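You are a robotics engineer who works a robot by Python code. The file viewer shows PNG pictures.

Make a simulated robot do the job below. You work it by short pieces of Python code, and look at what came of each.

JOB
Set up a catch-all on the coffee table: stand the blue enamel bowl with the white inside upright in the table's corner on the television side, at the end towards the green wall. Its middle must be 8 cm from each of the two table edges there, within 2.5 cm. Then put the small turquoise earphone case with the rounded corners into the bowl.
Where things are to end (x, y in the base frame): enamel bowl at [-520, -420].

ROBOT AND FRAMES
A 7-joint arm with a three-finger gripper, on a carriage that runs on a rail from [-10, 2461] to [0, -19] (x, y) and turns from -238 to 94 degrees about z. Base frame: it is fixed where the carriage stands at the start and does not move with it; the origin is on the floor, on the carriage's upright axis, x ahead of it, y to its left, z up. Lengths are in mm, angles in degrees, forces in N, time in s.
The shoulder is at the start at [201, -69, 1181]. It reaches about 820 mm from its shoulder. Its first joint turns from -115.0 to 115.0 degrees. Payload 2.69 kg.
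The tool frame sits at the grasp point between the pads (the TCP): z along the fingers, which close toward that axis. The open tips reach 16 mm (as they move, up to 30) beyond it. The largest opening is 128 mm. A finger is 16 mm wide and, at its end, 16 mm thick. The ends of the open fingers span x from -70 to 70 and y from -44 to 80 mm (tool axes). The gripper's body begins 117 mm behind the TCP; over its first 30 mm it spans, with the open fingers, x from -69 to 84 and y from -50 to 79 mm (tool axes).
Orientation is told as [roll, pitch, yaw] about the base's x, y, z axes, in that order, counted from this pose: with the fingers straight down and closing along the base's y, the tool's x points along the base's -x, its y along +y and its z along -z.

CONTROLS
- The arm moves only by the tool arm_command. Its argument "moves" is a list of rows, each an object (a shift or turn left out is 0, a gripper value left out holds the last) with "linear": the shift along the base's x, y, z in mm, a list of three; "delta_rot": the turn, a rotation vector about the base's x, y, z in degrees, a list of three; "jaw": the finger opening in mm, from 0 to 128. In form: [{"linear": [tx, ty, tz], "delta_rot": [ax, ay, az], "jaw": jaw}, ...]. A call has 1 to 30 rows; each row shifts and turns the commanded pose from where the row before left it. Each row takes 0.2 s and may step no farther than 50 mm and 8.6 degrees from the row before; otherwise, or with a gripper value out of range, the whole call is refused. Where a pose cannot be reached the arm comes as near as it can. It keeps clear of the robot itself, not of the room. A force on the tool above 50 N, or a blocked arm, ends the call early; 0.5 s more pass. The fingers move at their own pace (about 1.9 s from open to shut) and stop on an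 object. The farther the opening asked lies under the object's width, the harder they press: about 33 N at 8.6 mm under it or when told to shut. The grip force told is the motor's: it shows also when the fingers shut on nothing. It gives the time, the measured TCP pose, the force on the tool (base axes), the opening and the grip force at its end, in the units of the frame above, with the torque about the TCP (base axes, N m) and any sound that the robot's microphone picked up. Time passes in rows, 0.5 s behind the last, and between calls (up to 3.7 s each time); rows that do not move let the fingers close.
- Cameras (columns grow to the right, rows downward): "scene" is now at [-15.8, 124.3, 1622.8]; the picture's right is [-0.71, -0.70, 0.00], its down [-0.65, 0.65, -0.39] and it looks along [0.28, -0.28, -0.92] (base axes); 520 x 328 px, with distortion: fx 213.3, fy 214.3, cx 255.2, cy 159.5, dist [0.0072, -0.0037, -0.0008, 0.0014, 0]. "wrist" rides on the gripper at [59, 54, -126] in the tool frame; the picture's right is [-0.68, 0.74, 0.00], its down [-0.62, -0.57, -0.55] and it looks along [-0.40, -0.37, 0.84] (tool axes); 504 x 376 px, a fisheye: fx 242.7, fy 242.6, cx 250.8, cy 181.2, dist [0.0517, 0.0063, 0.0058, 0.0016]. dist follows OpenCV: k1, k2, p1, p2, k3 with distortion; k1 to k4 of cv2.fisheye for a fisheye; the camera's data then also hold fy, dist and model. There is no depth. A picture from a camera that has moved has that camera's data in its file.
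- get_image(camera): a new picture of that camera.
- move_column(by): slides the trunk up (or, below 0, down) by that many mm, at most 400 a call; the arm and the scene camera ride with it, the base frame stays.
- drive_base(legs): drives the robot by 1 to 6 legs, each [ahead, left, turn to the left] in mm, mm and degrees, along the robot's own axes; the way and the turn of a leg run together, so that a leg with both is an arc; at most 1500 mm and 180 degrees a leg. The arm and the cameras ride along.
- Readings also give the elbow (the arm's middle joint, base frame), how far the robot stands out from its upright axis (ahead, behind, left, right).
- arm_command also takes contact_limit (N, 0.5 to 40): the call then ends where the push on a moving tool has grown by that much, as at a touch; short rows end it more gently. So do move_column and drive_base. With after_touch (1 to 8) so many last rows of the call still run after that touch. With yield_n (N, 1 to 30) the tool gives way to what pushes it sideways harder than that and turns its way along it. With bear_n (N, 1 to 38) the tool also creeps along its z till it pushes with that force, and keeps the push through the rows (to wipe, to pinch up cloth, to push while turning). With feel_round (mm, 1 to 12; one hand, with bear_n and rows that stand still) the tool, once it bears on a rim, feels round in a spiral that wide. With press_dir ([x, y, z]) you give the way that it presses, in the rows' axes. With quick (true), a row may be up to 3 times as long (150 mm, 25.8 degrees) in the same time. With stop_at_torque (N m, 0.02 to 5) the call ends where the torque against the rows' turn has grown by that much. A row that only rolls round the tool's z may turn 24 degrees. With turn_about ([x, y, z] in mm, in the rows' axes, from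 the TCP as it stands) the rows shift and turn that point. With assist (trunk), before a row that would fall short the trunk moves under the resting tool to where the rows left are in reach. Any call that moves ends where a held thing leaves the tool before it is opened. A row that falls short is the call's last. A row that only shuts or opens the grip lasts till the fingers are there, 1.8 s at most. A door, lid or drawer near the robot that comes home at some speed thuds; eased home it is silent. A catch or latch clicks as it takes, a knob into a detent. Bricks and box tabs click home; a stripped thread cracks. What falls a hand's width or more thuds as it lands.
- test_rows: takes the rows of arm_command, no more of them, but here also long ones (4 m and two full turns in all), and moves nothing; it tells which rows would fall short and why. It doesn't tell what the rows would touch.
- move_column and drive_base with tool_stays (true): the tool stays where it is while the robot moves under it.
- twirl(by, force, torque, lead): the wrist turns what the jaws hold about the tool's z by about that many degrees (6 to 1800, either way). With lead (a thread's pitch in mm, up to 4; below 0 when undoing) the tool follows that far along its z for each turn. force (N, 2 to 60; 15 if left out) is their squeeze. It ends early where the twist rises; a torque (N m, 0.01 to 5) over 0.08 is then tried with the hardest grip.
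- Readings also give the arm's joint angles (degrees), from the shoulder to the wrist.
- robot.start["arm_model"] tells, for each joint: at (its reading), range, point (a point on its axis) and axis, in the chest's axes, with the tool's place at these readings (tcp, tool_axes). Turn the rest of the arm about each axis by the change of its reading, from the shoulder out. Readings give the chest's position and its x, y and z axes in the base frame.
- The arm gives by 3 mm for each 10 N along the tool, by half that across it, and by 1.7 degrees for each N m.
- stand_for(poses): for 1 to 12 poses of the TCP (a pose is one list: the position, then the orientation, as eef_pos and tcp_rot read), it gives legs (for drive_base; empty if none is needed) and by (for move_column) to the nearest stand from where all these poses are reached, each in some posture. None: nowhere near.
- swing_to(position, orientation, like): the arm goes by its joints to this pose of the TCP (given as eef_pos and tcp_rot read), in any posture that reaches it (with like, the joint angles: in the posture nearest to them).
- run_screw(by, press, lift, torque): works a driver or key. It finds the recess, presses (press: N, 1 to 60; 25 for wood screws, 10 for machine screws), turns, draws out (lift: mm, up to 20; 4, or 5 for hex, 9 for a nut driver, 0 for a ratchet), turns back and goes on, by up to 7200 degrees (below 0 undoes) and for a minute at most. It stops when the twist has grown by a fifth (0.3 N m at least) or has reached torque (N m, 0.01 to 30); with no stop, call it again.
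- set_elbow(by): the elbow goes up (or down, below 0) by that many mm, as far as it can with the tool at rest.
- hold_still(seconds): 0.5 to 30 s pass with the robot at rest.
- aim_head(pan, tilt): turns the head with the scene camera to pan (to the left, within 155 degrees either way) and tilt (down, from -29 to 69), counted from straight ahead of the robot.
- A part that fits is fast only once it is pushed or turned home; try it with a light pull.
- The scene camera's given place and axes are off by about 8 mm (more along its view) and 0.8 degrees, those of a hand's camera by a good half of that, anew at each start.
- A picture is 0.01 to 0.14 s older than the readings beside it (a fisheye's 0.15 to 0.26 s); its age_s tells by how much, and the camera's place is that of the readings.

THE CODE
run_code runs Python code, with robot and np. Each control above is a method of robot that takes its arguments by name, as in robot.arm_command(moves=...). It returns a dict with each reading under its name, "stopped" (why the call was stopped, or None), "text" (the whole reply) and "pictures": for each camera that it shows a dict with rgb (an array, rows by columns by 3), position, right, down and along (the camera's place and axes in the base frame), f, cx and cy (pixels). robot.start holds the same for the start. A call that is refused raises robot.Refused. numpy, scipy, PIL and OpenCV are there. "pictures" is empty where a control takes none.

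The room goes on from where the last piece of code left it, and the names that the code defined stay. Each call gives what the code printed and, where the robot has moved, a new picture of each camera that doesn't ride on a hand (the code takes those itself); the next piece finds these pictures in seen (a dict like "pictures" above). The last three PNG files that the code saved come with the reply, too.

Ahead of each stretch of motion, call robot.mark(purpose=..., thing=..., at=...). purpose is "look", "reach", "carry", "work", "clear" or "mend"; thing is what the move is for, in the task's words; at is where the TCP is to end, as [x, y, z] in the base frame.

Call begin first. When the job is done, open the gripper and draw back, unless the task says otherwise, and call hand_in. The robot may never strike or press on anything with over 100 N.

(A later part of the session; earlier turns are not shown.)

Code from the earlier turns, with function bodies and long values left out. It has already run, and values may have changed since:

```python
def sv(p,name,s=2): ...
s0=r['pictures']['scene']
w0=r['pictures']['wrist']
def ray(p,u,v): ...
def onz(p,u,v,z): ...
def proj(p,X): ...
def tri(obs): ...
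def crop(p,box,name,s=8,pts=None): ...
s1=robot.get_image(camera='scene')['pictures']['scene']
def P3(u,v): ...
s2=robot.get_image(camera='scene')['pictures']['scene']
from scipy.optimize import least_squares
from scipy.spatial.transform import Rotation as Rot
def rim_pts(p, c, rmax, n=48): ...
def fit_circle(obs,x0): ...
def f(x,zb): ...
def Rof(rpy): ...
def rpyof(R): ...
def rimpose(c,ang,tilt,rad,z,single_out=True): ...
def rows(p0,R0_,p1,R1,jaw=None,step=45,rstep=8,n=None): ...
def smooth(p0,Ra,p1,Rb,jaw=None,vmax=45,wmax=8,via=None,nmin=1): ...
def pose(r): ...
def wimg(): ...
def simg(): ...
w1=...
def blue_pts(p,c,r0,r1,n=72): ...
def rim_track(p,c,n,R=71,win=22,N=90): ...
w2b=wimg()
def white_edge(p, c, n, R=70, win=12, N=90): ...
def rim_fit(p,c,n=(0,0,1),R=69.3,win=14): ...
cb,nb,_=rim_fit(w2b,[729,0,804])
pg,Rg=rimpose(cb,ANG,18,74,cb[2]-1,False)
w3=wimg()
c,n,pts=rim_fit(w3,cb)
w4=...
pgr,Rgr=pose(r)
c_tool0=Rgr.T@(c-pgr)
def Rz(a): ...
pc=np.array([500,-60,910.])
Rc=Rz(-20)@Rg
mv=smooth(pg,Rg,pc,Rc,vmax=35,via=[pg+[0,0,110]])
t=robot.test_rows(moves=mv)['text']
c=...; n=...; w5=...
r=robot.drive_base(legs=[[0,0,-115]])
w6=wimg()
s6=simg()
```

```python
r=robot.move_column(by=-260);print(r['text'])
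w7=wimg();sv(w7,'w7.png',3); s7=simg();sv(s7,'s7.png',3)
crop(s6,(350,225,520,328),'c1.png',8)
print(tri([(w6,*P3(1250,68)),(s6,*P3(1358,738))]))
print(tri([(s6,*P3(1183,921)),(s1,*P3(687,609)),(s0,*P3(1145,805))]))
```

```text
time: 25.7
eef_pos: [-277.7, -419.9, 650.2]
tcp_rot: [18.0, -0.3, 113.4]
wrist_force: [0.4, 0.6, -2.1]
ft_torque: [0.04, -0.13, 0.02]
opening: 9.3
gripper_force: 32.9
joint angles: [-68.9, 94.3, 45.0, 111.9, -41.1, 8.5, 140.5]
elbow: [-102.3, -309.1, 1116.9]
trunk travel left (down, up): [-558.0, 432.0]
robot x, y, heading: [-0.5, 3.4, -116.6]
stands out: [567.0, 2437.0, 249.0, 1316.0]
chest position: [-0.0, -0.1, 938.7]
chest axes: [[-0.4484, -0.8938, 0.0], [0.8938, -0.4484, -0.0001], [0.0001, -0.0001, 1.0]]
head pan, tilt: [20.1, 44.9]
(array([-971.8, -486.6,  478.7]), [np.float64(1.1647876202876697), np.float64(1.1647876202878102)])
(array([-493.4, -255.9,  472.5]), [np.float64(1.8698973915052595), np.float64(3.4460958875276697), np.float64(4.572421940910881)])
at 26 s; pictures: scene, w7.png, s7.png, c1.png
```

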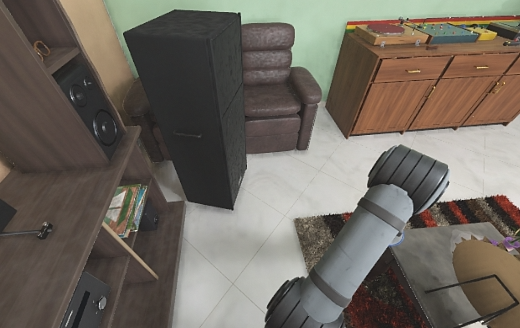

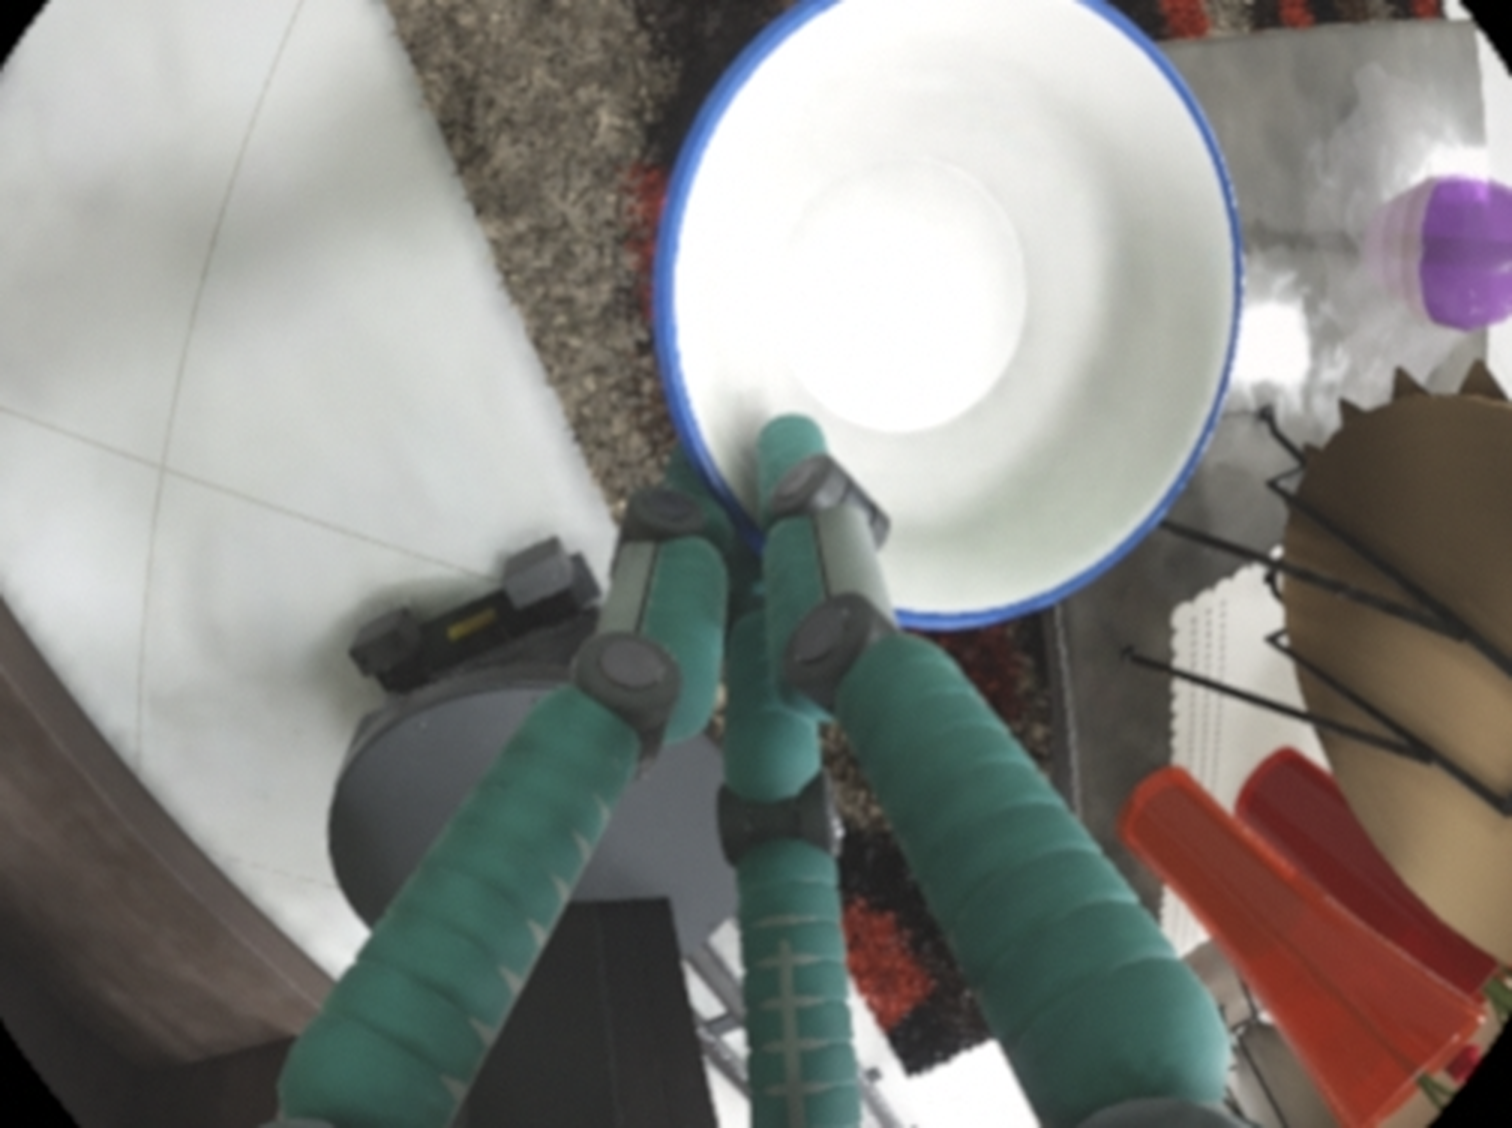

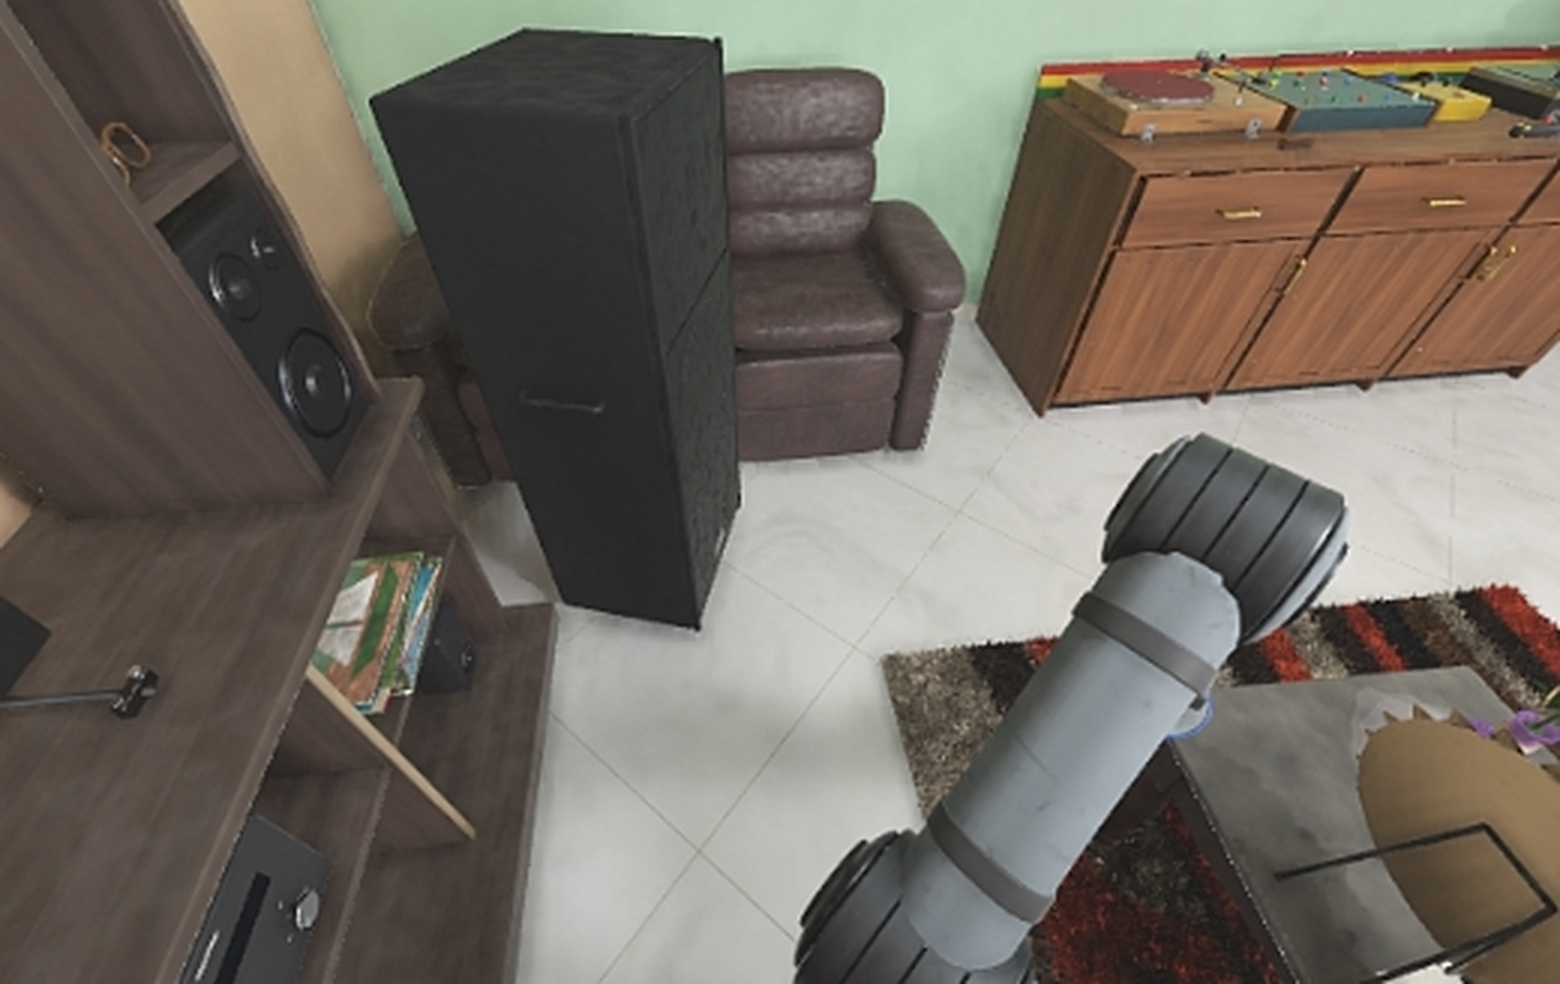

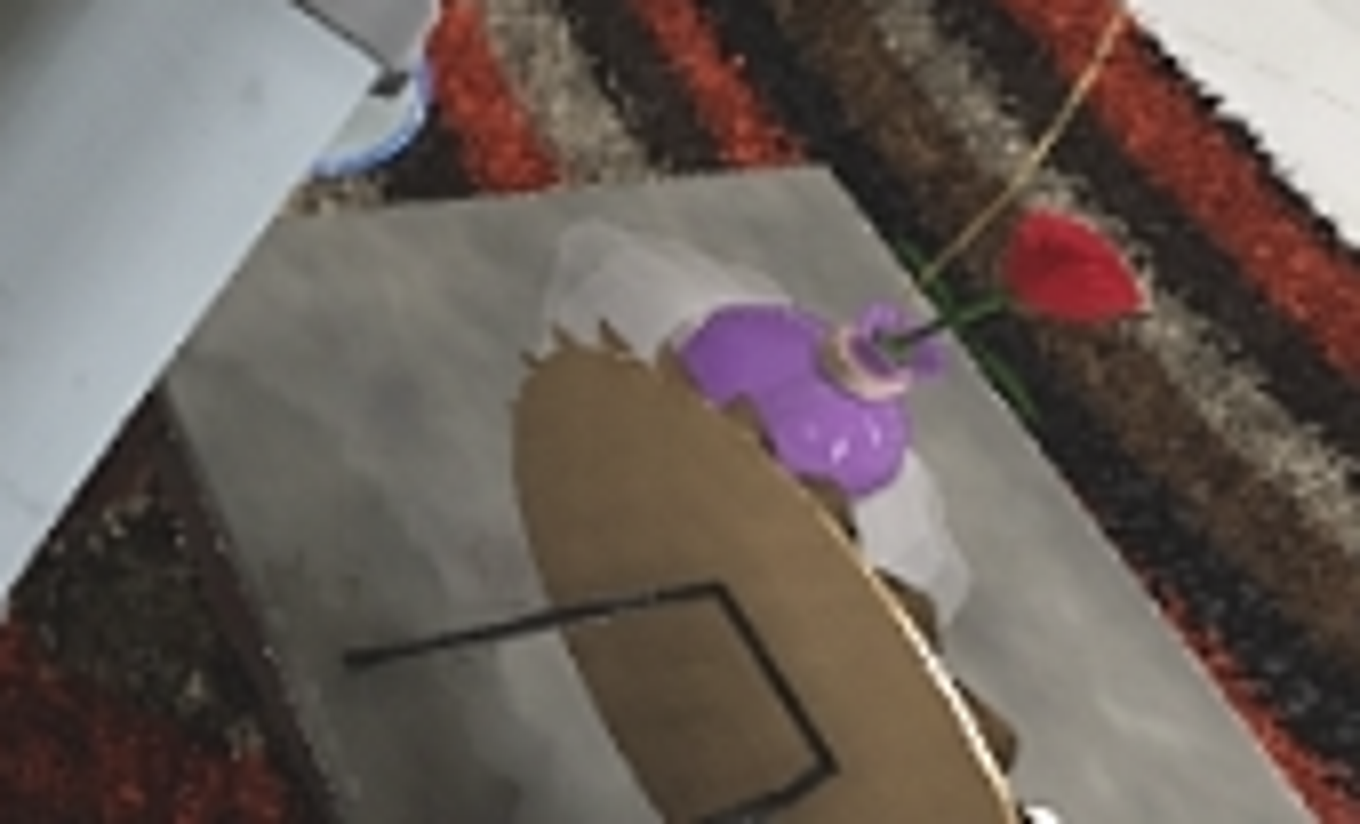

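```python
def P2(u,v): return u/2-.25,v/2-.25
tracks={
'far':[(w6,*P3(1250,68)),(s6,350+826/8-.5,225+165/8-.5),(w7,*P3(1474,21)),(s7,*P3(1470,667))],
'foot1':[(s6,350+348/8-.5,225+660/8-.5),(s1,175+431/8-.5,110+746/8-.5),(s0,340+292/7-.5,200+477/7-.5),(s7,*P3(1279,877))],
'foot2':[(w7,*P3(1127,654)),(s1,175+565/8-.5,110+820/8-.5),(s0,340+202/7-.5,200+610/7-.5)],
'top1':[(s6,350+718/8-.5,225+588/8-.5),(s7,*P3(1484,826)),(s0,340+606/7-.5,200+616/7-.5),(s1,175+470/8-.5,110+538/8-.5)],
'top2':[(s6,350+830/8-.5,225+768/8-.5),(s7,*P3(1555,907)),(s0,340+546/7-.5,200+722/7-.5),(s1,175+565/8-.5,110+580/8-.5),(w6,*P3(1168,592))],
'tile':[(w6,*P3(255,417)),(w7,*P3(163,468)),(s6,*P3(708,887)),(s7,*P3(698,853))],
'tower':[(w6,*P3(127,108)),(s6,*P3(706,683)),(s7,*P3(698,630)),(s0,*P3(974,394))],
'tvf2':[(w0,*P2(460,411)),(w1,*P3(1450,520)),(w5,*P2(947,50)),(s2,*P3(1383,680)),(s6,*P3(273,789)),(s7,*P3(135,692))],
'tvf1':[(w0,*P2(962,30)),(s2,*P3(871,541)),(s0,*P3(321,429))],
'led':[(w1,*P3(1349,126)),(s2,*P3(1113,553)),(s0,*P3(491,237)),(w3,*P2(963,101)),(w4,*P2(965,103))],
'tvc':[(s2,*P3(1428,629)),(w0,*P2(472,487)),(s6,*P3(207,742)),(s7,*P3(50,633))],
'cab':[(s1,*P3(436,369)),(s6,*P3(1019,472)),(s7,*P3(1041,417)),(s0,*P3(1484,505))],
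'tile2':[(s6,*P3(846,694)),(s7,*P3(856,646)),(w6,*P3(362,37))],
}
def corr(p,x):
    q=dict(p); M=np.stack([p['right'],p['down'],p['along']],1); e=x[6:] if p['model']=='fisheye' else x[:6]
    M2=M@Rot.from_rotvec(e[3:],degrees=True).as_matrix(); q['position']=np.array(p['position'])+M@e[:3]
    q['right'],q['down'],q['along']=M2.T; return q
names=list(tracks); X0=np.array([tri(tracks[k])[0] for k in names])
def f(x):
    res=list(x[:12]/np.array([5,5,8,.5,.5,.5,3,3,4,.3,.3,.3]))
    for k,X in zip(names,x[12:].reshape(-1,3)):
        for p,u,v in tracks[k]: res+=list((proj(corr(p,x[:12]),X)[0]-[u,v])/0.6)
        if k.startswith('tile'): res.append(X[2]/2)
    return np.array(res)
s=least_squares(f,np.r_[np.zeros(12),X0.ravel()],loss='soft_l1'); cal=s.x[:12]
with np.printoptions(precision=2): print(cal,np.std(s.fun))
for k,X,Y in zip(names,s.x[12:].reshape(-1,3),X0): print(k,X,Y)
C=lambda p:corr(p,cal)
for zt in(470,480):
  print('z',zt)
  print('w7 end',[onz(C(w7),*P3(u,v),zt)[:2] for u,v in[(1165,42),(1300,28),(1420,21)]],'side',[onz(C(w7),*P3(u,v),zt)[:2] for u,v in[(1057,610),(1067,710),(1078,800)]])
  print('s7 end',[onz(C(s7),*P3(u,v),zt)[:2] for u,v in[(1220,688),(1350,677)]],'side',[onz(C(s7),*P3(u,v),zt)[:2] for u,v in[(1175,752),(1220,842),(1290,975)]])
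  print('s1',[onz(C(s1),*P3(u,v),zt)[:2] for u,v in[(579,567),(1238,964),(1284,660)]])
print('spikes',tri([(C(w7),*P3(1400,366)),(C(s7),*P3(1386,712))]),tri([(C(w7),*P3(1340,399)),(C(s7),*P3(1364,727))]),tri([(C(w7),*P3(1479,357)),(C(s7),*P3(1416,705))]))
```

```text
[-1.23  0.23  5.24  0.06  0.27  0.13 -1.79 -0.65 -0.31 -0.26  0.31 -0.15] 1.033802974595772
far [-1007.   -495.    451.2] [-995.5 -492.5  458.3]
foot1 [-497.2 -258.1  463.3] [-491.1 -256.   472.2]
foot2 [-498.8 -145.9  462. ] [-497.3 -146.4  460.5]
top1 [-548.2 -235.5  707. ] [-543.1 -233.8  714.1]
top2 [-545.7 -166.6  712.2] [-545.9 -166.8  712.4]
tile [ 252.3 -500.8   -0.4] [ 259.8 -504.2  -18.1]
tower [ 231.4 -993.7   -4.6] [  239.3 -1004.3   -23.3]
tvf2 [ 777.6 -502.1  762.5] [ 774.7 -495.8  766.9]
tvf1 [775.1 271.7 764.9] [780.5 277.2 760.5]
led [ 849.9 -114.1  812.7] [ 844.3 -108.3  818.1]
tvc [ 855.  -552.1  811.3] [ 839.  -534.3  831.6]
cab [ -955.1 -1678.1     4.6] [ -941.2 -1672.2    12.6]
tile2 [-129.1 -906.1    0.5] [-131.  -885.3   48.2]
z 470
w7 end [array([-595. , -507.6]), array([-718.8, -504.4]), array([-873.5, -500.2])] side [array([-444.9, -216.6]), array([-441.9, -136. ]), array([-442.3,  -43.1])]
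s7 end [array([-574.8, -499.6]), array([-784.5, -493.1])] side [array([-452.1, -416.7]), array([-444.2, -301.7]), array([-438.9, -164.3])]
s1 [array([-463.2, -496.8]), array([-435.1,  741.4]), array([-960.5,  757.4])]
z 480
w7 end [array([-584.5, -506.8]), array([-704.4, -503.7]), array([-854.2, -499.6])] side [array([-439.2, -225. ]), array([-436.3, -146.9]), array([-436.7,  -57. ])]
s7 end [array([-566.7, -495.4]), array([-774. , -488.9])] side [array([-445.3, -413.4]), array([-437.5, -299.7]), array([-432.3, -163.7])]
s1 [array([-460.4, -491.4]), array([-432.5,  736.1]), array([-953.3,  752. ])]
spikes (array([-588.5, -361.9,  627.3]), [np.float64(30.07737918062488), np.float64(30.077379180624973)]) (array([-555.2, -353.7,  618.5]), [np.float64(30.612982874878167), np.float64(30.612982874878117)]) (array([-620.7, -359.9,  644.4]), [np.float64(25.270956072596057), np.float64(25.270956072595837)])
at 26 s; pictures: none, as the robot has not moved
```

```python
p,R=pose(r); c,n,_=rim_fit(C(w7),p+R@c_tool0); c_tool=R.T@(c-p); n_tool=R.T@n; print(c_tool)
Rp=Rof([18,0,100]); off=Rp@c_tool
ph=np.array([-524-off[0],-425-off[1],548])
mv=smooth(p,R,ph,Rp,vmax=30,via=[[ph[0]+50,ph[1]-25,600]])
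t=robot.test_rows(moves=mv+[{'linear':[-15,0,-50]}])['text'];print(ph,len(mv),t)
if t.startswith('every'):
    robot.mark(purpose='carry',thing='blue enamel bowl',at=[ph[0],ph[1],512])
    r=robot.arm_command(moves=mv);print(r['text'])
    w8=wimg();sv(w8,'w8.png',3);p,R=pose(r); c,n,_=rim_fit(C(w8),p+R@c_tool); s8=simg(); crop(s8,(350,190,520,328),'c1.png',7)
```

```text
rim [-343.9 -445.9  652.6] lean deg [-0.5  0.2] res 0.09 67
[-2.4 68.3 19.7]
[-453.6 -415.   548. ] 10 every row is in reach
time: 28.0
eef_pos: [-451.8, -416.3, 546.7]
tcp_rot: [18.1, 0.4, 100.2]
wrist_force: [-0.1, -0.1, -2.6]
ft_torque: [-0.01, -0.07, 0.01]
opening: 9.3
gripper_force: 32.7
joint angles: [-37.0, 73.0, 69.4, 84.7, -32.9, 11.2, 133.3]
elbow: [-247.9, -339.0, 1008.4]
joints allow a turn about the tool's z of: [60.0, -360.0]
trunk travel left (down, up): [-558.0, 432.0]
robot x, y, heading: [-0.5, 3.4, -116.6]
stands out: [650.0, 2437.0, 249.0, 1316.0]
chest position: [-0.1, -0.1, 938.9]
chest axes: [[-0.4484, -0.8939, -0.0001], [0.8939, -0.4484, 0.0], [0.0, -0.0001, 1.0]]
head pan, tilt: [20.1, 44.9]
rim [-521.9 -426.5  550.7] lean deg [-0.4  0.9] res 0.09 67
at 28 s; pictures: scene, w8.png, c1.png
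```

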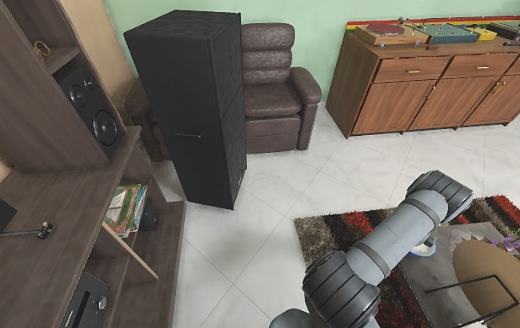

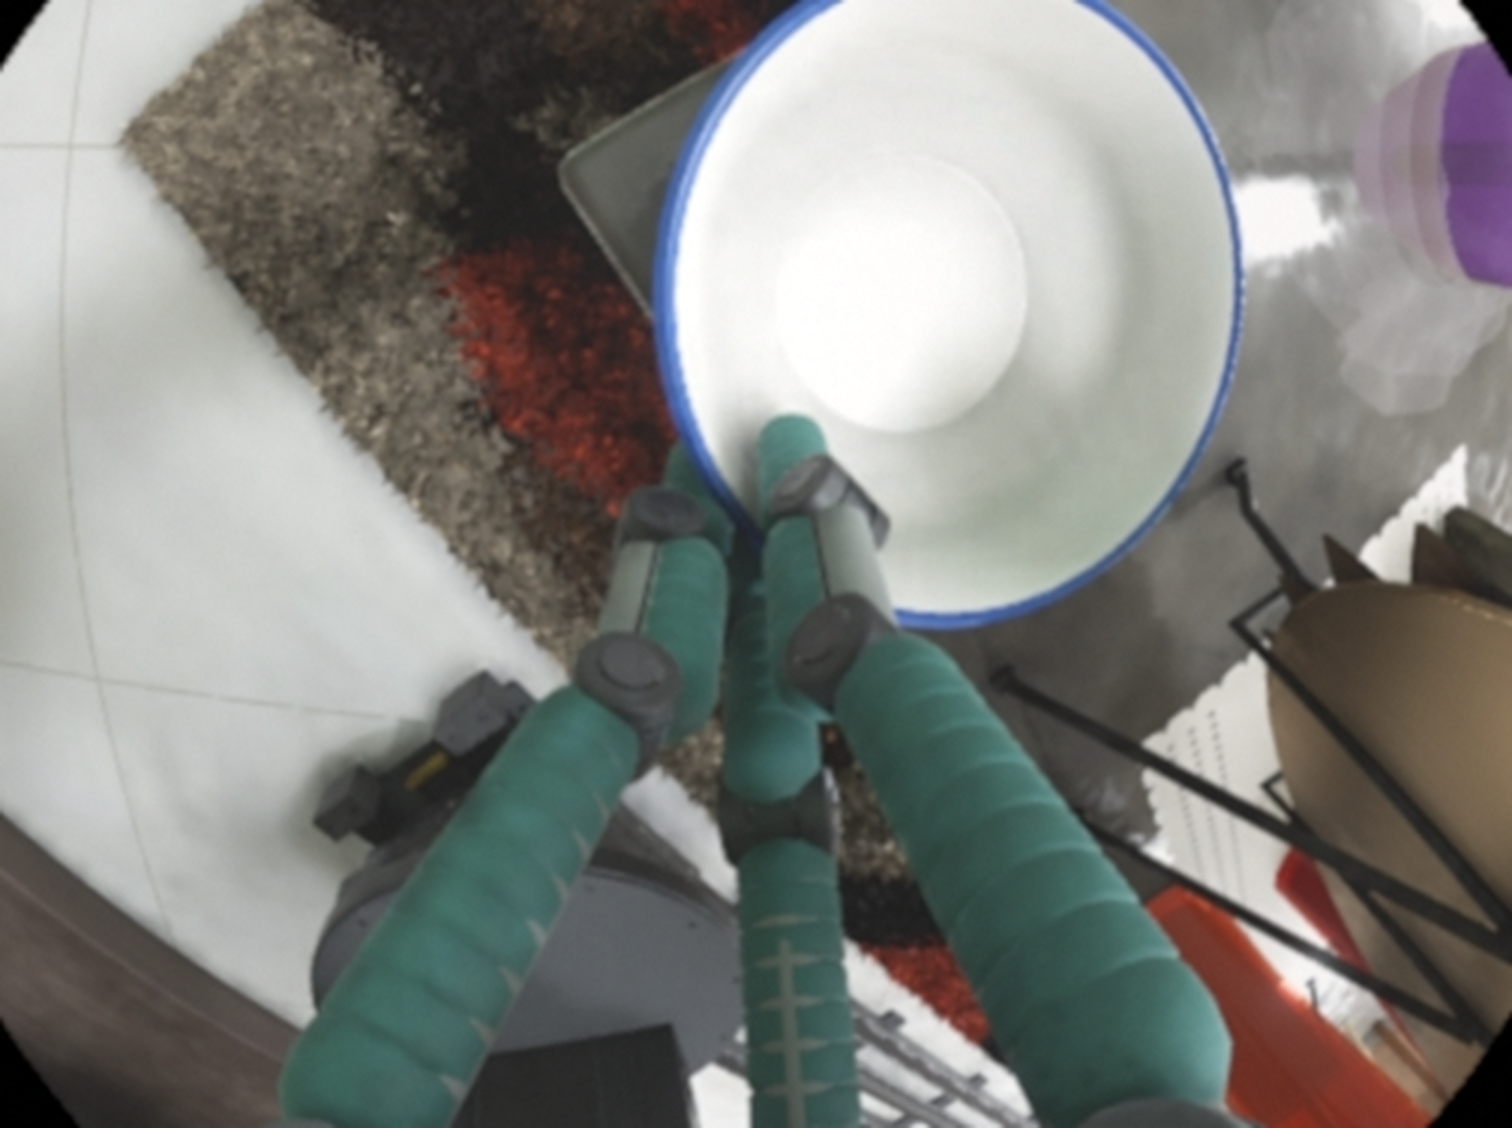

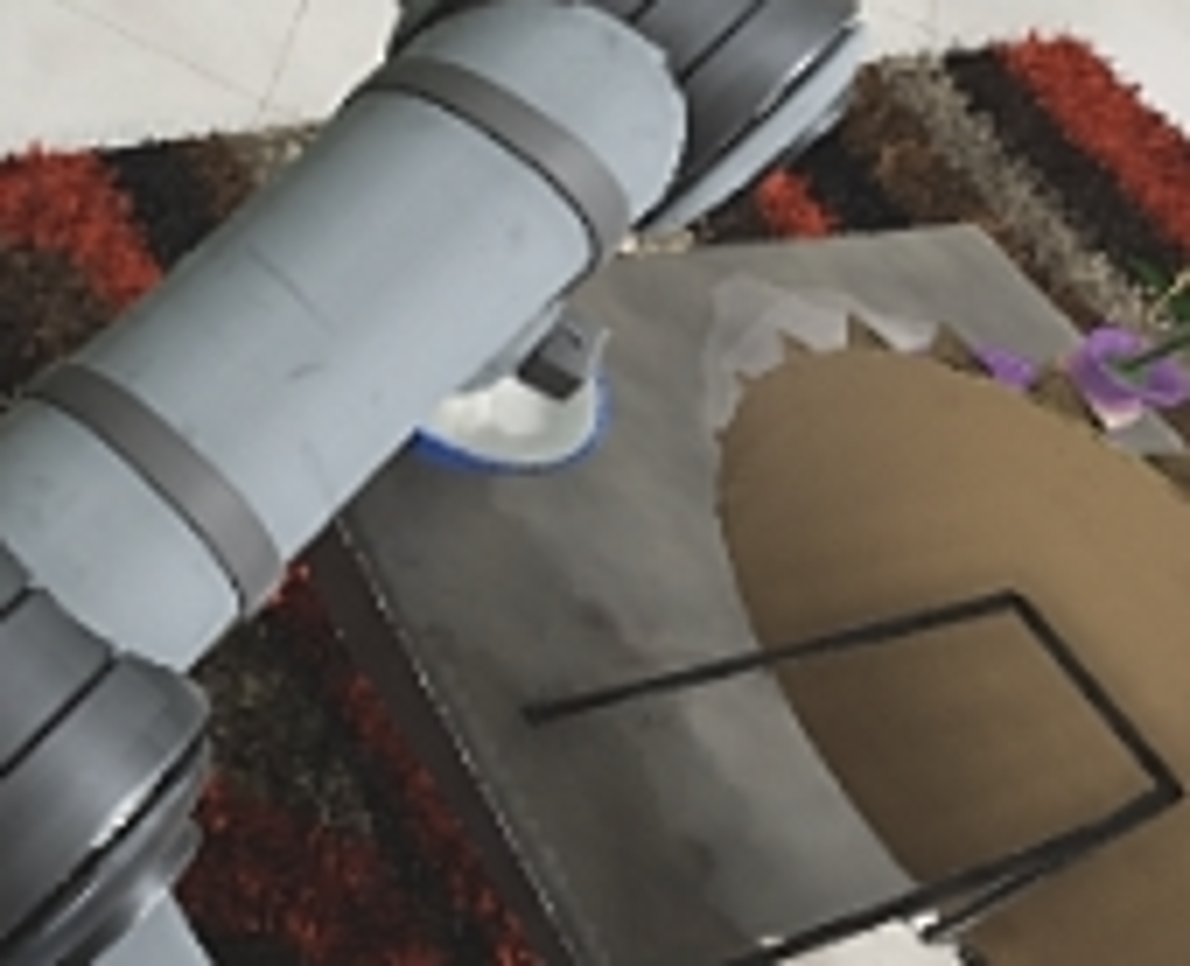

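```python
print('front foot',tri([(C(w8),*P3(1236,466)),(C(w7),*P3(1265,412))]),'rear',tri([(C(w8),*P3(1003,679)),(C(s7),*P3(1279,877))]))
for zt in(450,460,470):
    print(zt,'corner',onz(C(w8),*P3(552,162),zt)[:2],'end',[onz(C(w8),*P3(u,v),zt)[:2] for u,v in[(580,143),(650,100),(722,62)]],'side',[onz(C(w8),*P3(u,v),zt)[:2] for u,v in[(566,192),(610,258),(650,320)]])
print('spikes',tri([(C(w8),*P3(1325,535)),(C(w7),*P3(1400,366))]),tri([(C(w8),*P3(1420,523)),(C(w7),*P3(1479,357))]))
print(tri([(C(w8),*P3(1420,523)),(C(s8),350+778/7-.5,190+328/7-.5)]),tri([(C(w8),*P3(1420,523)),(C(s8),350+735/7-.5,190+372/7-.5)]))
```

```text
front foot (array([-645.8, -266.6,  458.3]), [np.float64(0.7707603294965524), np.float64(0.7707603294966004)]) rear (array([-499.6, -257.8,  460.3]), [np.float64(0.20512555880714164), np.float64(0.20512555880711789)])
450 corner [-467.3 -513.4] end [array([-477.5, -513.3]), array([-502.8, -512.6]), array([-528.7, -511.1])] side [array([-465.4, -503.2]), array([-464.6, -478.6]), array([-463.5, -455.4])]
460 corner [-466.6 -511.9] end [array([-476.5, -511.8]), array([-500.7, -511.1]), array([-525.4, -509.6])] side [array([-464.9, -502.2]), array([-464.1, -478.6]), array([-463.1, -456.3])]
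470 corner [-466.  -510.3] end [array([-475.4, -510.3]), array([-498.5, -509.6]), array([-522.2, -508.2])] side [array([-464.3, -501.1]), array([-463.6, -478.5]), array([-462.6, -457.3])]
spikes (array([-548.6, -363. ,  607.7]), [np.float64(9.997113772943868), np.float64(9.997113772943946)]) (array([-553.7, -371.9,  634.3]), [np.float64(15.819915731706464), np.float64(15.819915731706466)])
(array([-579.2, -368.5,  633.8]), [np.float64(29.050123538893136), np.float64(29.050123538893224)]) (array([-575.4, -360.7,  618.9]), [np.float64(14.358295740581745), np.float64(14.358295740581934)])
at 28 s; pictures: none, as the robot has not moved
```

```python
F8=[P3(u,v) for u,v in[(1026,290),(1005,370),(960,417),(900,432),(840,415),(778,310),(930,157),(1000,205)]]
for h in(42,46,50,54):
    Q=np.array([onz(C(w8),u,v,c[2]-h) for u,v in F8]); s=least_squares(lambda x:np.hypot(Q[:,0]-x[0],Q[:,1]-x[1])-x[2],[*c[:2],35]); print(h,s.x-[*c[:2],0],np.std(s.fun).round(1))
rim_fit(C(w3),cb);rim_fit(C(w4),cb)
for z in(745,750,755):
    print(z,[round(onz(C(p_),*uv,z)[0],1) for p_,uv in[(w3,P2(200,278)),(w3,P2(800,492)),(w2b,P3(400,275)),(w2b,P3(800,437)),(w5,P2(400,52)),(w5,P2(250,48))]])
```

```text
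42 [ 2.4 -2.6 36. ] 0.4
46 [ 0.8 -1.5 36.9] 0.4
50 [-0.7 -0.4 37.7] 0.4
54 [-2.2  0.7 38.5] 0.4
rim [728.    4.  803.5] lean deg [-0.5 -0.3] res 0.15 61
rim [723.7  -0.5 805.6] lean deg [-0.1 -0.4] res 0.14 64
745 [np.float64(630.8), np.float64(632.7), np.float64(628.2), np.float64(630.1), np.float64(628.3), np.float64(626.5)]
750 [np.float64(632.4), np.float64(634.2), np.float64(628.6), np.float64(630.5), np.float64(627.0), np.float64(625.2)]
755 [np.float64(634.0), np.float64(635.8), np.float64(629.1), np.float64(630.9), np.float64(625.7), np.float64(623.9)]
at 28 s; pictures: none, as the robot has not moved
```

```python
d=np.array([-535,-426])-c[:2]
robot.mark(purpose='carry',thing='blue enamel bowl',at=[p[0]+d[0],p[1]+d[1],509])
mv=[{'linear':[d[0]/5,d[1]/5,-4]} for _ in range(5)]+[{'linear':[0,0,-4]},{'linear':[0,0,-3]},{'linear':[0,0,-2]}]+[{'linear':[0,0,-1.2]} for _ in range(20)]
r=robot.arm_command(moves=mv,contact_limit=2.5);print(r['text'],r['stopped'])
w9=wimg();sv(w9,'w9.png',3);p,R=pose(r); c,n,_=rim_fit(C(w9),p+R@c_tool)
```

```text
time: 31.6
eef_pos: [-466.9, -416.5, 510.9]
tcp_rot: [18.1, 0.1, 99.8]
wrist_force: [0.6, 0.3, 0.5]
ft_torque: [0.06, -0.01, 0.0]
opening: 9.3
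gripper_force: 32.9
joint angles: [-34.4, 70.9, 76.3, 77.7, -33.2, 11.5, 133.4]
elbow: [-262.3, -338.9, 971.7]
joints allow a turn about the tool's z of: [60.0, -360.0]
trunk travel left (down, up): [-555.0, 435.0]
robot x, y, heading: [-0.5, 3.4, -116.6]
stands out: [657.0, 2437.0, 249.0, 1316.0]
chest position: [-0.1, 0.0, 938.8]
chest axes: [[-0.4484, -0.8938, 0.0], [0.8938, -0.4484, 0.0], [0.0, 0.0, 1.0]]
head pan, tilt: [20.1, 44.9]
stopped in row 16: the force on the tool changed by as much as was asked; the commanded pose now lies on the row's line, as far along as the tool got stopped in row 16: the force on the tool changed by as much as was asked; the commanded pose now lies on the row's line, as far along as the tool got
rim [-536.3 -424.9  516.7] lean deg [-0.3  0.8] res 0.1 67
at 32 s; pictures: scene, w9.png
```

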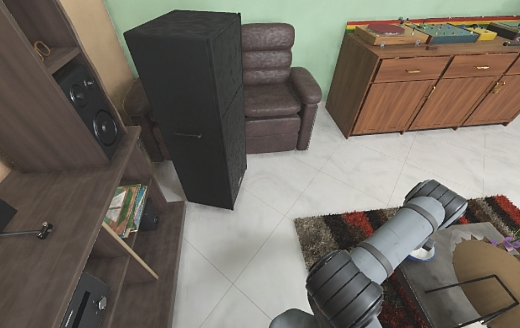

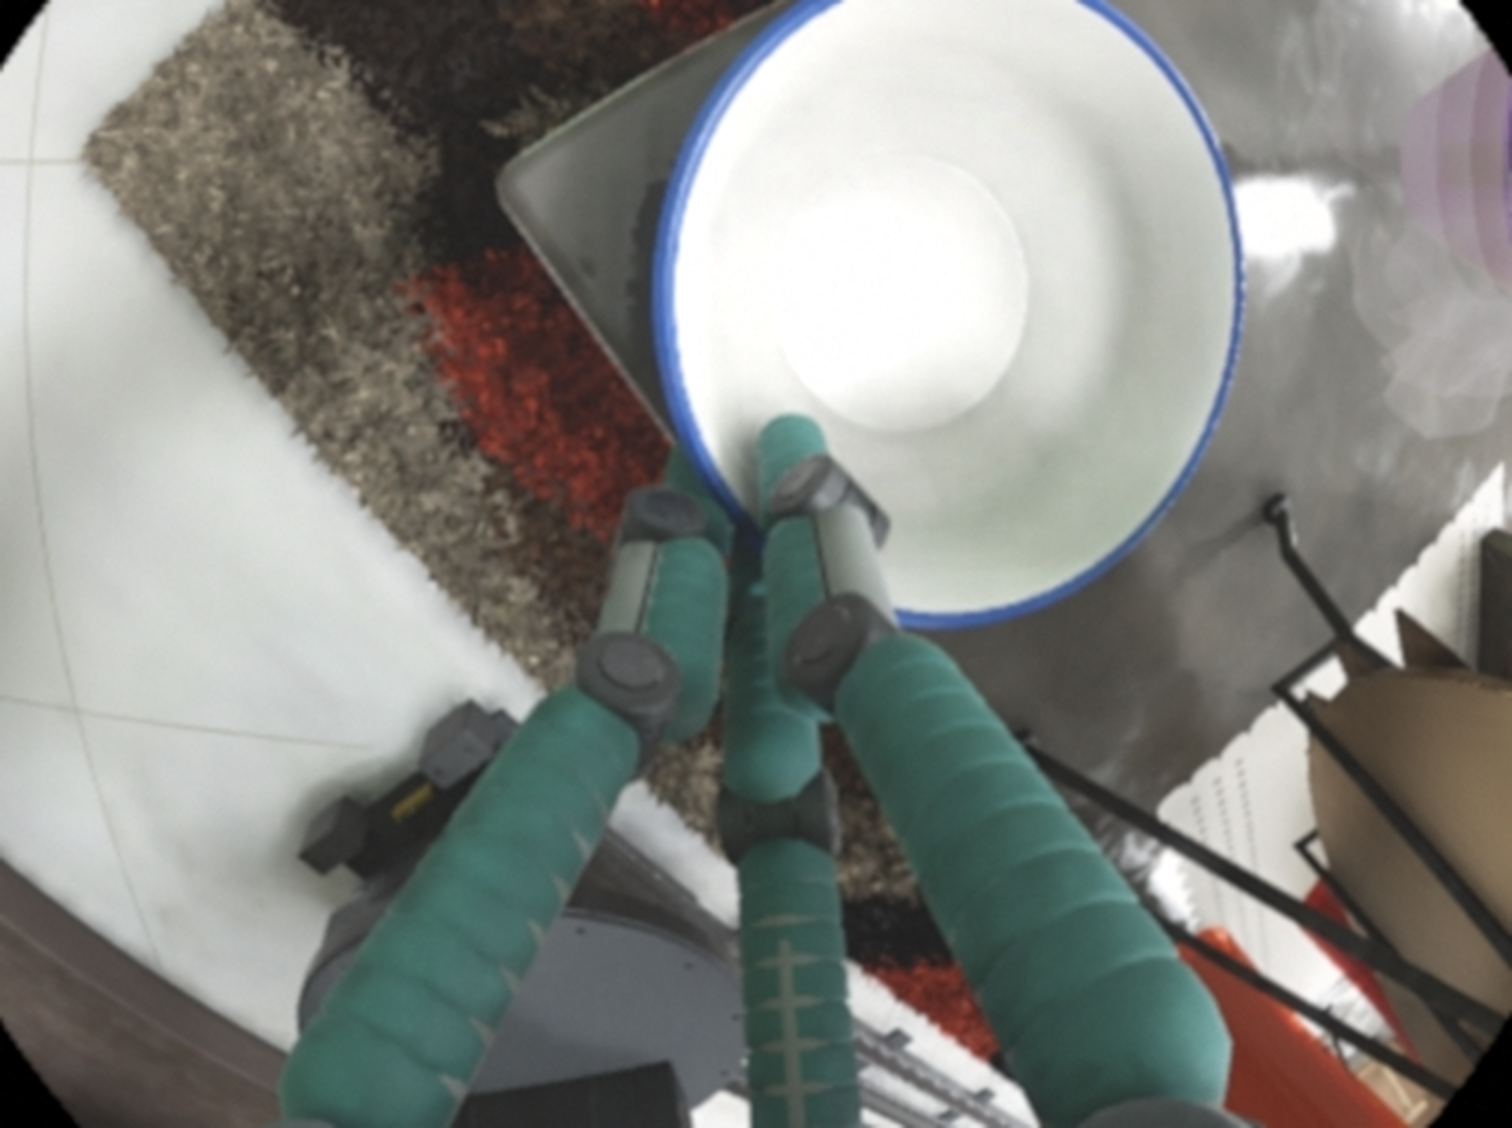

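```python
print('corner',onz(C(w9),*P3(488,178),459))
p9,R9=p.copy(),Rp.copy()
pu=p9-R9[:,2]*75
pcar=np.array([-260,-450,890.]);Rcar=Rof([0,0,-116.6])
mv1=[{'jaw':40}]+smooth(p9,R9,pu,R9,vmax=25)
mv2=smooth(pu,R9,pcar,Rcar,jaw=116,via=[pu+[110,-30,110]])
print(len(mv1),len(mv2)); t=robot.test_rows(moves=mv1+mv2)['text'];print(t)
print(robot.stand_for(poses=[[717,445,800,0,0,0],[717,445,900,0,0,0]])['text'])
if t.startswith('every'):
    robot.mark(purpose='clear',thing='blue enamel bowl',at=pcar.tolist())
    r=robot.arm_command(moves=mv1);print(r['text'])
    w10=wimg();sv(w10,'w10.png',3); c10,n,_=rim_fit(C(w10),c)
```

```text
corner [-464.8 -511.8  459. ]
6 20
every row is in reach
legs: [[-382.4, -193.9, 0.0], [0.0, 0.0, 90.0]]
by: 200.0
time: 33.9
eef_pos: [-443.8, -409.7, 582.6]
tcp_rot: [18.1, 0.1, 99.8]
wrist_force: [0.2, 0.2, -0.6]
ft_torque: [0.02, -0.03, 0.05]
opening: 40.2
gripper_force: 0.0
joint angles: [-38.8, 75.0, 62.5, 90.1, -30.3, 13.0, 129.9]
elbow: [-235.2, -331.9, 1040.9]
joints allow a turn about the tool's z of: [60.0, -360.0]
trunk travel left (down, up): [-555.0, 435.0]
robot x, y, heading: [-0.5, 3.4, -116.6]
stands out: [642.0, 2437.0, 249.0, 1316.0]
chest position: [-0.2, 0.0, 938.8]
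chest axes: [[-0.4484, -0.8938, -0.0001], [0.8938, -0.4484, 0.0], [-0.0001, 0.0, 1.0]]
head pan, tilt: [20.1, 44.9]
rim [-536.4 -424.9  516. ] lean deg [-0.6  0. ] res 0.12 79
at 34 s; pictures: scene, w10.png
```

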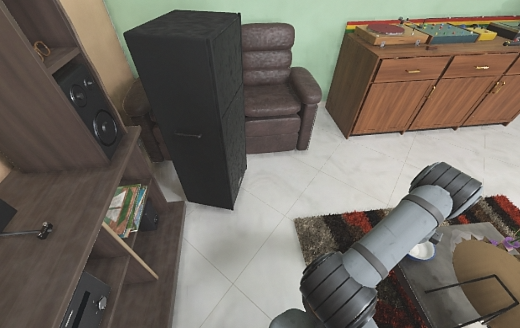

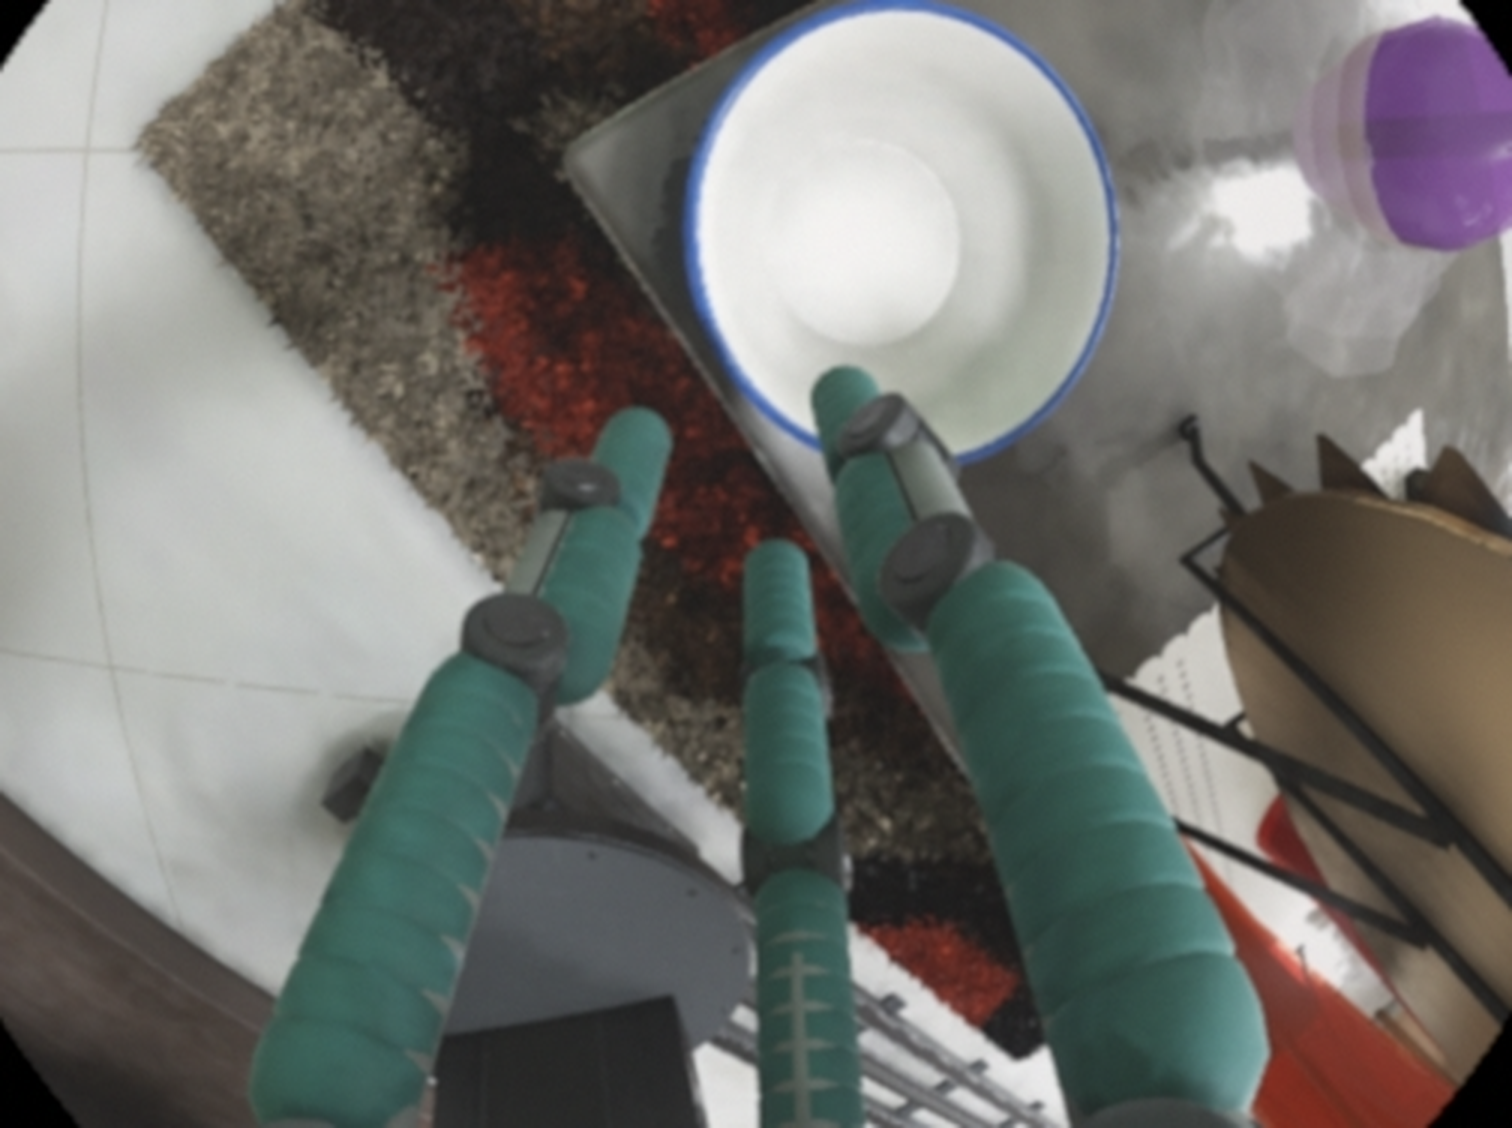

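```python
for rel in[(717,0,795),(717,0,880),(717,90,795),(700,90,890),(690,0,900)]:
    q=Rz(-116.6)@np.array(rel,float)
    print(rel,robot.test_rows(moves=mv2+rows(pcar,Rcar,q,Rcar,n=4))['text'])
print('spikes',tri([(C(w8),*P3(1325,535)),(C(w10),*P3(1252,461))]),tri([(C(w8),*P3(1420,523)),(C(w10),*P3(1318,432))]))
print(tri([(C(w8),*P3(1325,535)),(C(w10),*P3(1252,461)),(C(w9),*P3(1397,607))]))
for uv in[(1340,399),(1400,366),(1479,357)]:
    print([tri([(C(w10),*P3(*a)),(C(w7),*P3(*uv))]) for a in[(1252,461),(1318,432),(1450,445)]])
```

```text
(717, 0, 795) every row is in reach
(717, 0, 880) would fall short: row 24 (row 24: the arm is stretched; short by 23.0 mm and 0.0 degrees; the last pose is in reach with the trunk moved by 200.0 mm; with assist the robot looks for a place from which the rows are in reach)
(717, 90, 795) every row is in reach
(700, 90, 890) would fall short: row 24 (row 24: the arm is stretched; short by 18.0 mm and 0.0 degrees; the last pose is in reach with the trunk moved by 150.0 mm; with assist the robot looks for a place from which the rows are in reach)
(690, 0, 900) would fall short: row 24 (row 24: the arm is stretched; short by 5.0 mm and 0.0 degrees; the last pose is in reach with the trunk moved by 100.0 mm; with assist the robot looks for a place from which the rows are in reach)
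spikes (array([-587.7, -316.4,  560.6]), [np.float64(0.5542253958004515), np.float64(0.5542253958002253)]) (array([-575.9, -348.2,  602.3]), [np.float64(0.5431792205637467), np.float64(0.5431792205638543)])
(array([-585.3, -319. ,  563. ]), [np.float64(0.5756796691943703), np.float64(0.6667506414303132), np.float64(0.23960529657114915)])
[(array([-585. , -320.3,  563. ]), [np.float64(1.1721658163918065), np.float64(1.17216581639188)]), (array([-634.8, -294.1,  538.3]), [np.float64(10.067725716788358), np.float64(10.067725716788548)]), (array([-554.4, -352.5,  619.9]), [np.float64(30.856904546169027), np.float64(30.856904546169176)])]
[(array([-539.3, -367.4,  619.7]), [np.float64(4.803767518572921), np.float64(4.8037675185729585)]), (array([-575.6, -349.3,  602.8]), [np.float64(0.277175209226086), np.float64(0.27717520922613204)]), (array([-569.6, -355.4,  625.7]), [np.float64(16.970170075906818), np.float64(16.97017007590669)])]
[(array([-506.1, -396.9,  662.8]), [np.float64(13.619965376264924), np.float64(13.61996537626494)]), (array([-532.2, -384.1,  651.7]), [np.float64(11.118716437305824), np.float64(11.118716437305787)]), (array([-568.1, -363.9,  645.3]), [np.float64(0.9436140897999147), np.float64(0.9436140897996852)])]
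at 34 s; pictures: scene
```

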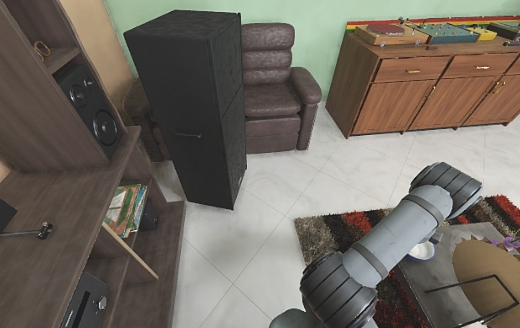

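```python
pcar=np.array([-255,-470,700.])
mv2=smooth(pu,R9,pcar,Rcar,jaw=116,via=[pu+[110,-30,70]])
t=robot.test_rows(moves=mv2)['text'];print(t)
assert t.startswith('every')
robot.mark(purpose='reach',thing='turquoise earphone case',at=[717,445,800])
r=robot.arm_command(moves=mv2);print(r['stopped'],r['eef_pos'],r['joint angles']); assert r['stopped'] is None
w11=wimg()
r=robot.move_column(by=210);print(r['stopped'],r['eef_pos']); assert r['stopped'] is None
r=robot.drive_base(legs=[[0,0,116],[0,330,0]]);print(r['text'])
w12=wimg();sv(w12,'w12.png',3);s12=simg();sv(s12,'s12.png',3)
```

```text
every row is in reach
None [-254.0, -467.2, 700.4] [26.8, -35.9, 32.5, 115.6, -9.7, 37.1, -0.1]
None [-255.6, -467.3, 911.1]
time: 48.9
eef_pos: [530.6, 304.9, 911.0]
tcp_rot: [-0.1, 0.1, -0.8]
wrist_force: [0.3, -0.3, 0.0]
ft_torque: [-0.02, -0.01, -0.01]
opening: 115.8
gripper_force: 0.1
joint angles: [28.3, -37.9, 33.0, 115.1, -9.8, 37.3, 0.4]
elbow: [378.7, 284.1, 1366.8]
trunk travel left (down, up): [-765.0, 225.0]
robot x, y, heading: [-4.4, 332.8, -0.7]
stands out: [607.0, 219.0, 2342.0, 562.0]
chest position: [-2.0, 330.6, 1148.4]
chest axes: [[0.9999, -0.013, 0.0], [0.013, 0.9999, -0.0002], [0.0, 0.0002, 1.0]]
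head pan, tilt: [20.1, 44.9]
at 49 s; pictures: scene, w12.png, s12.png
```

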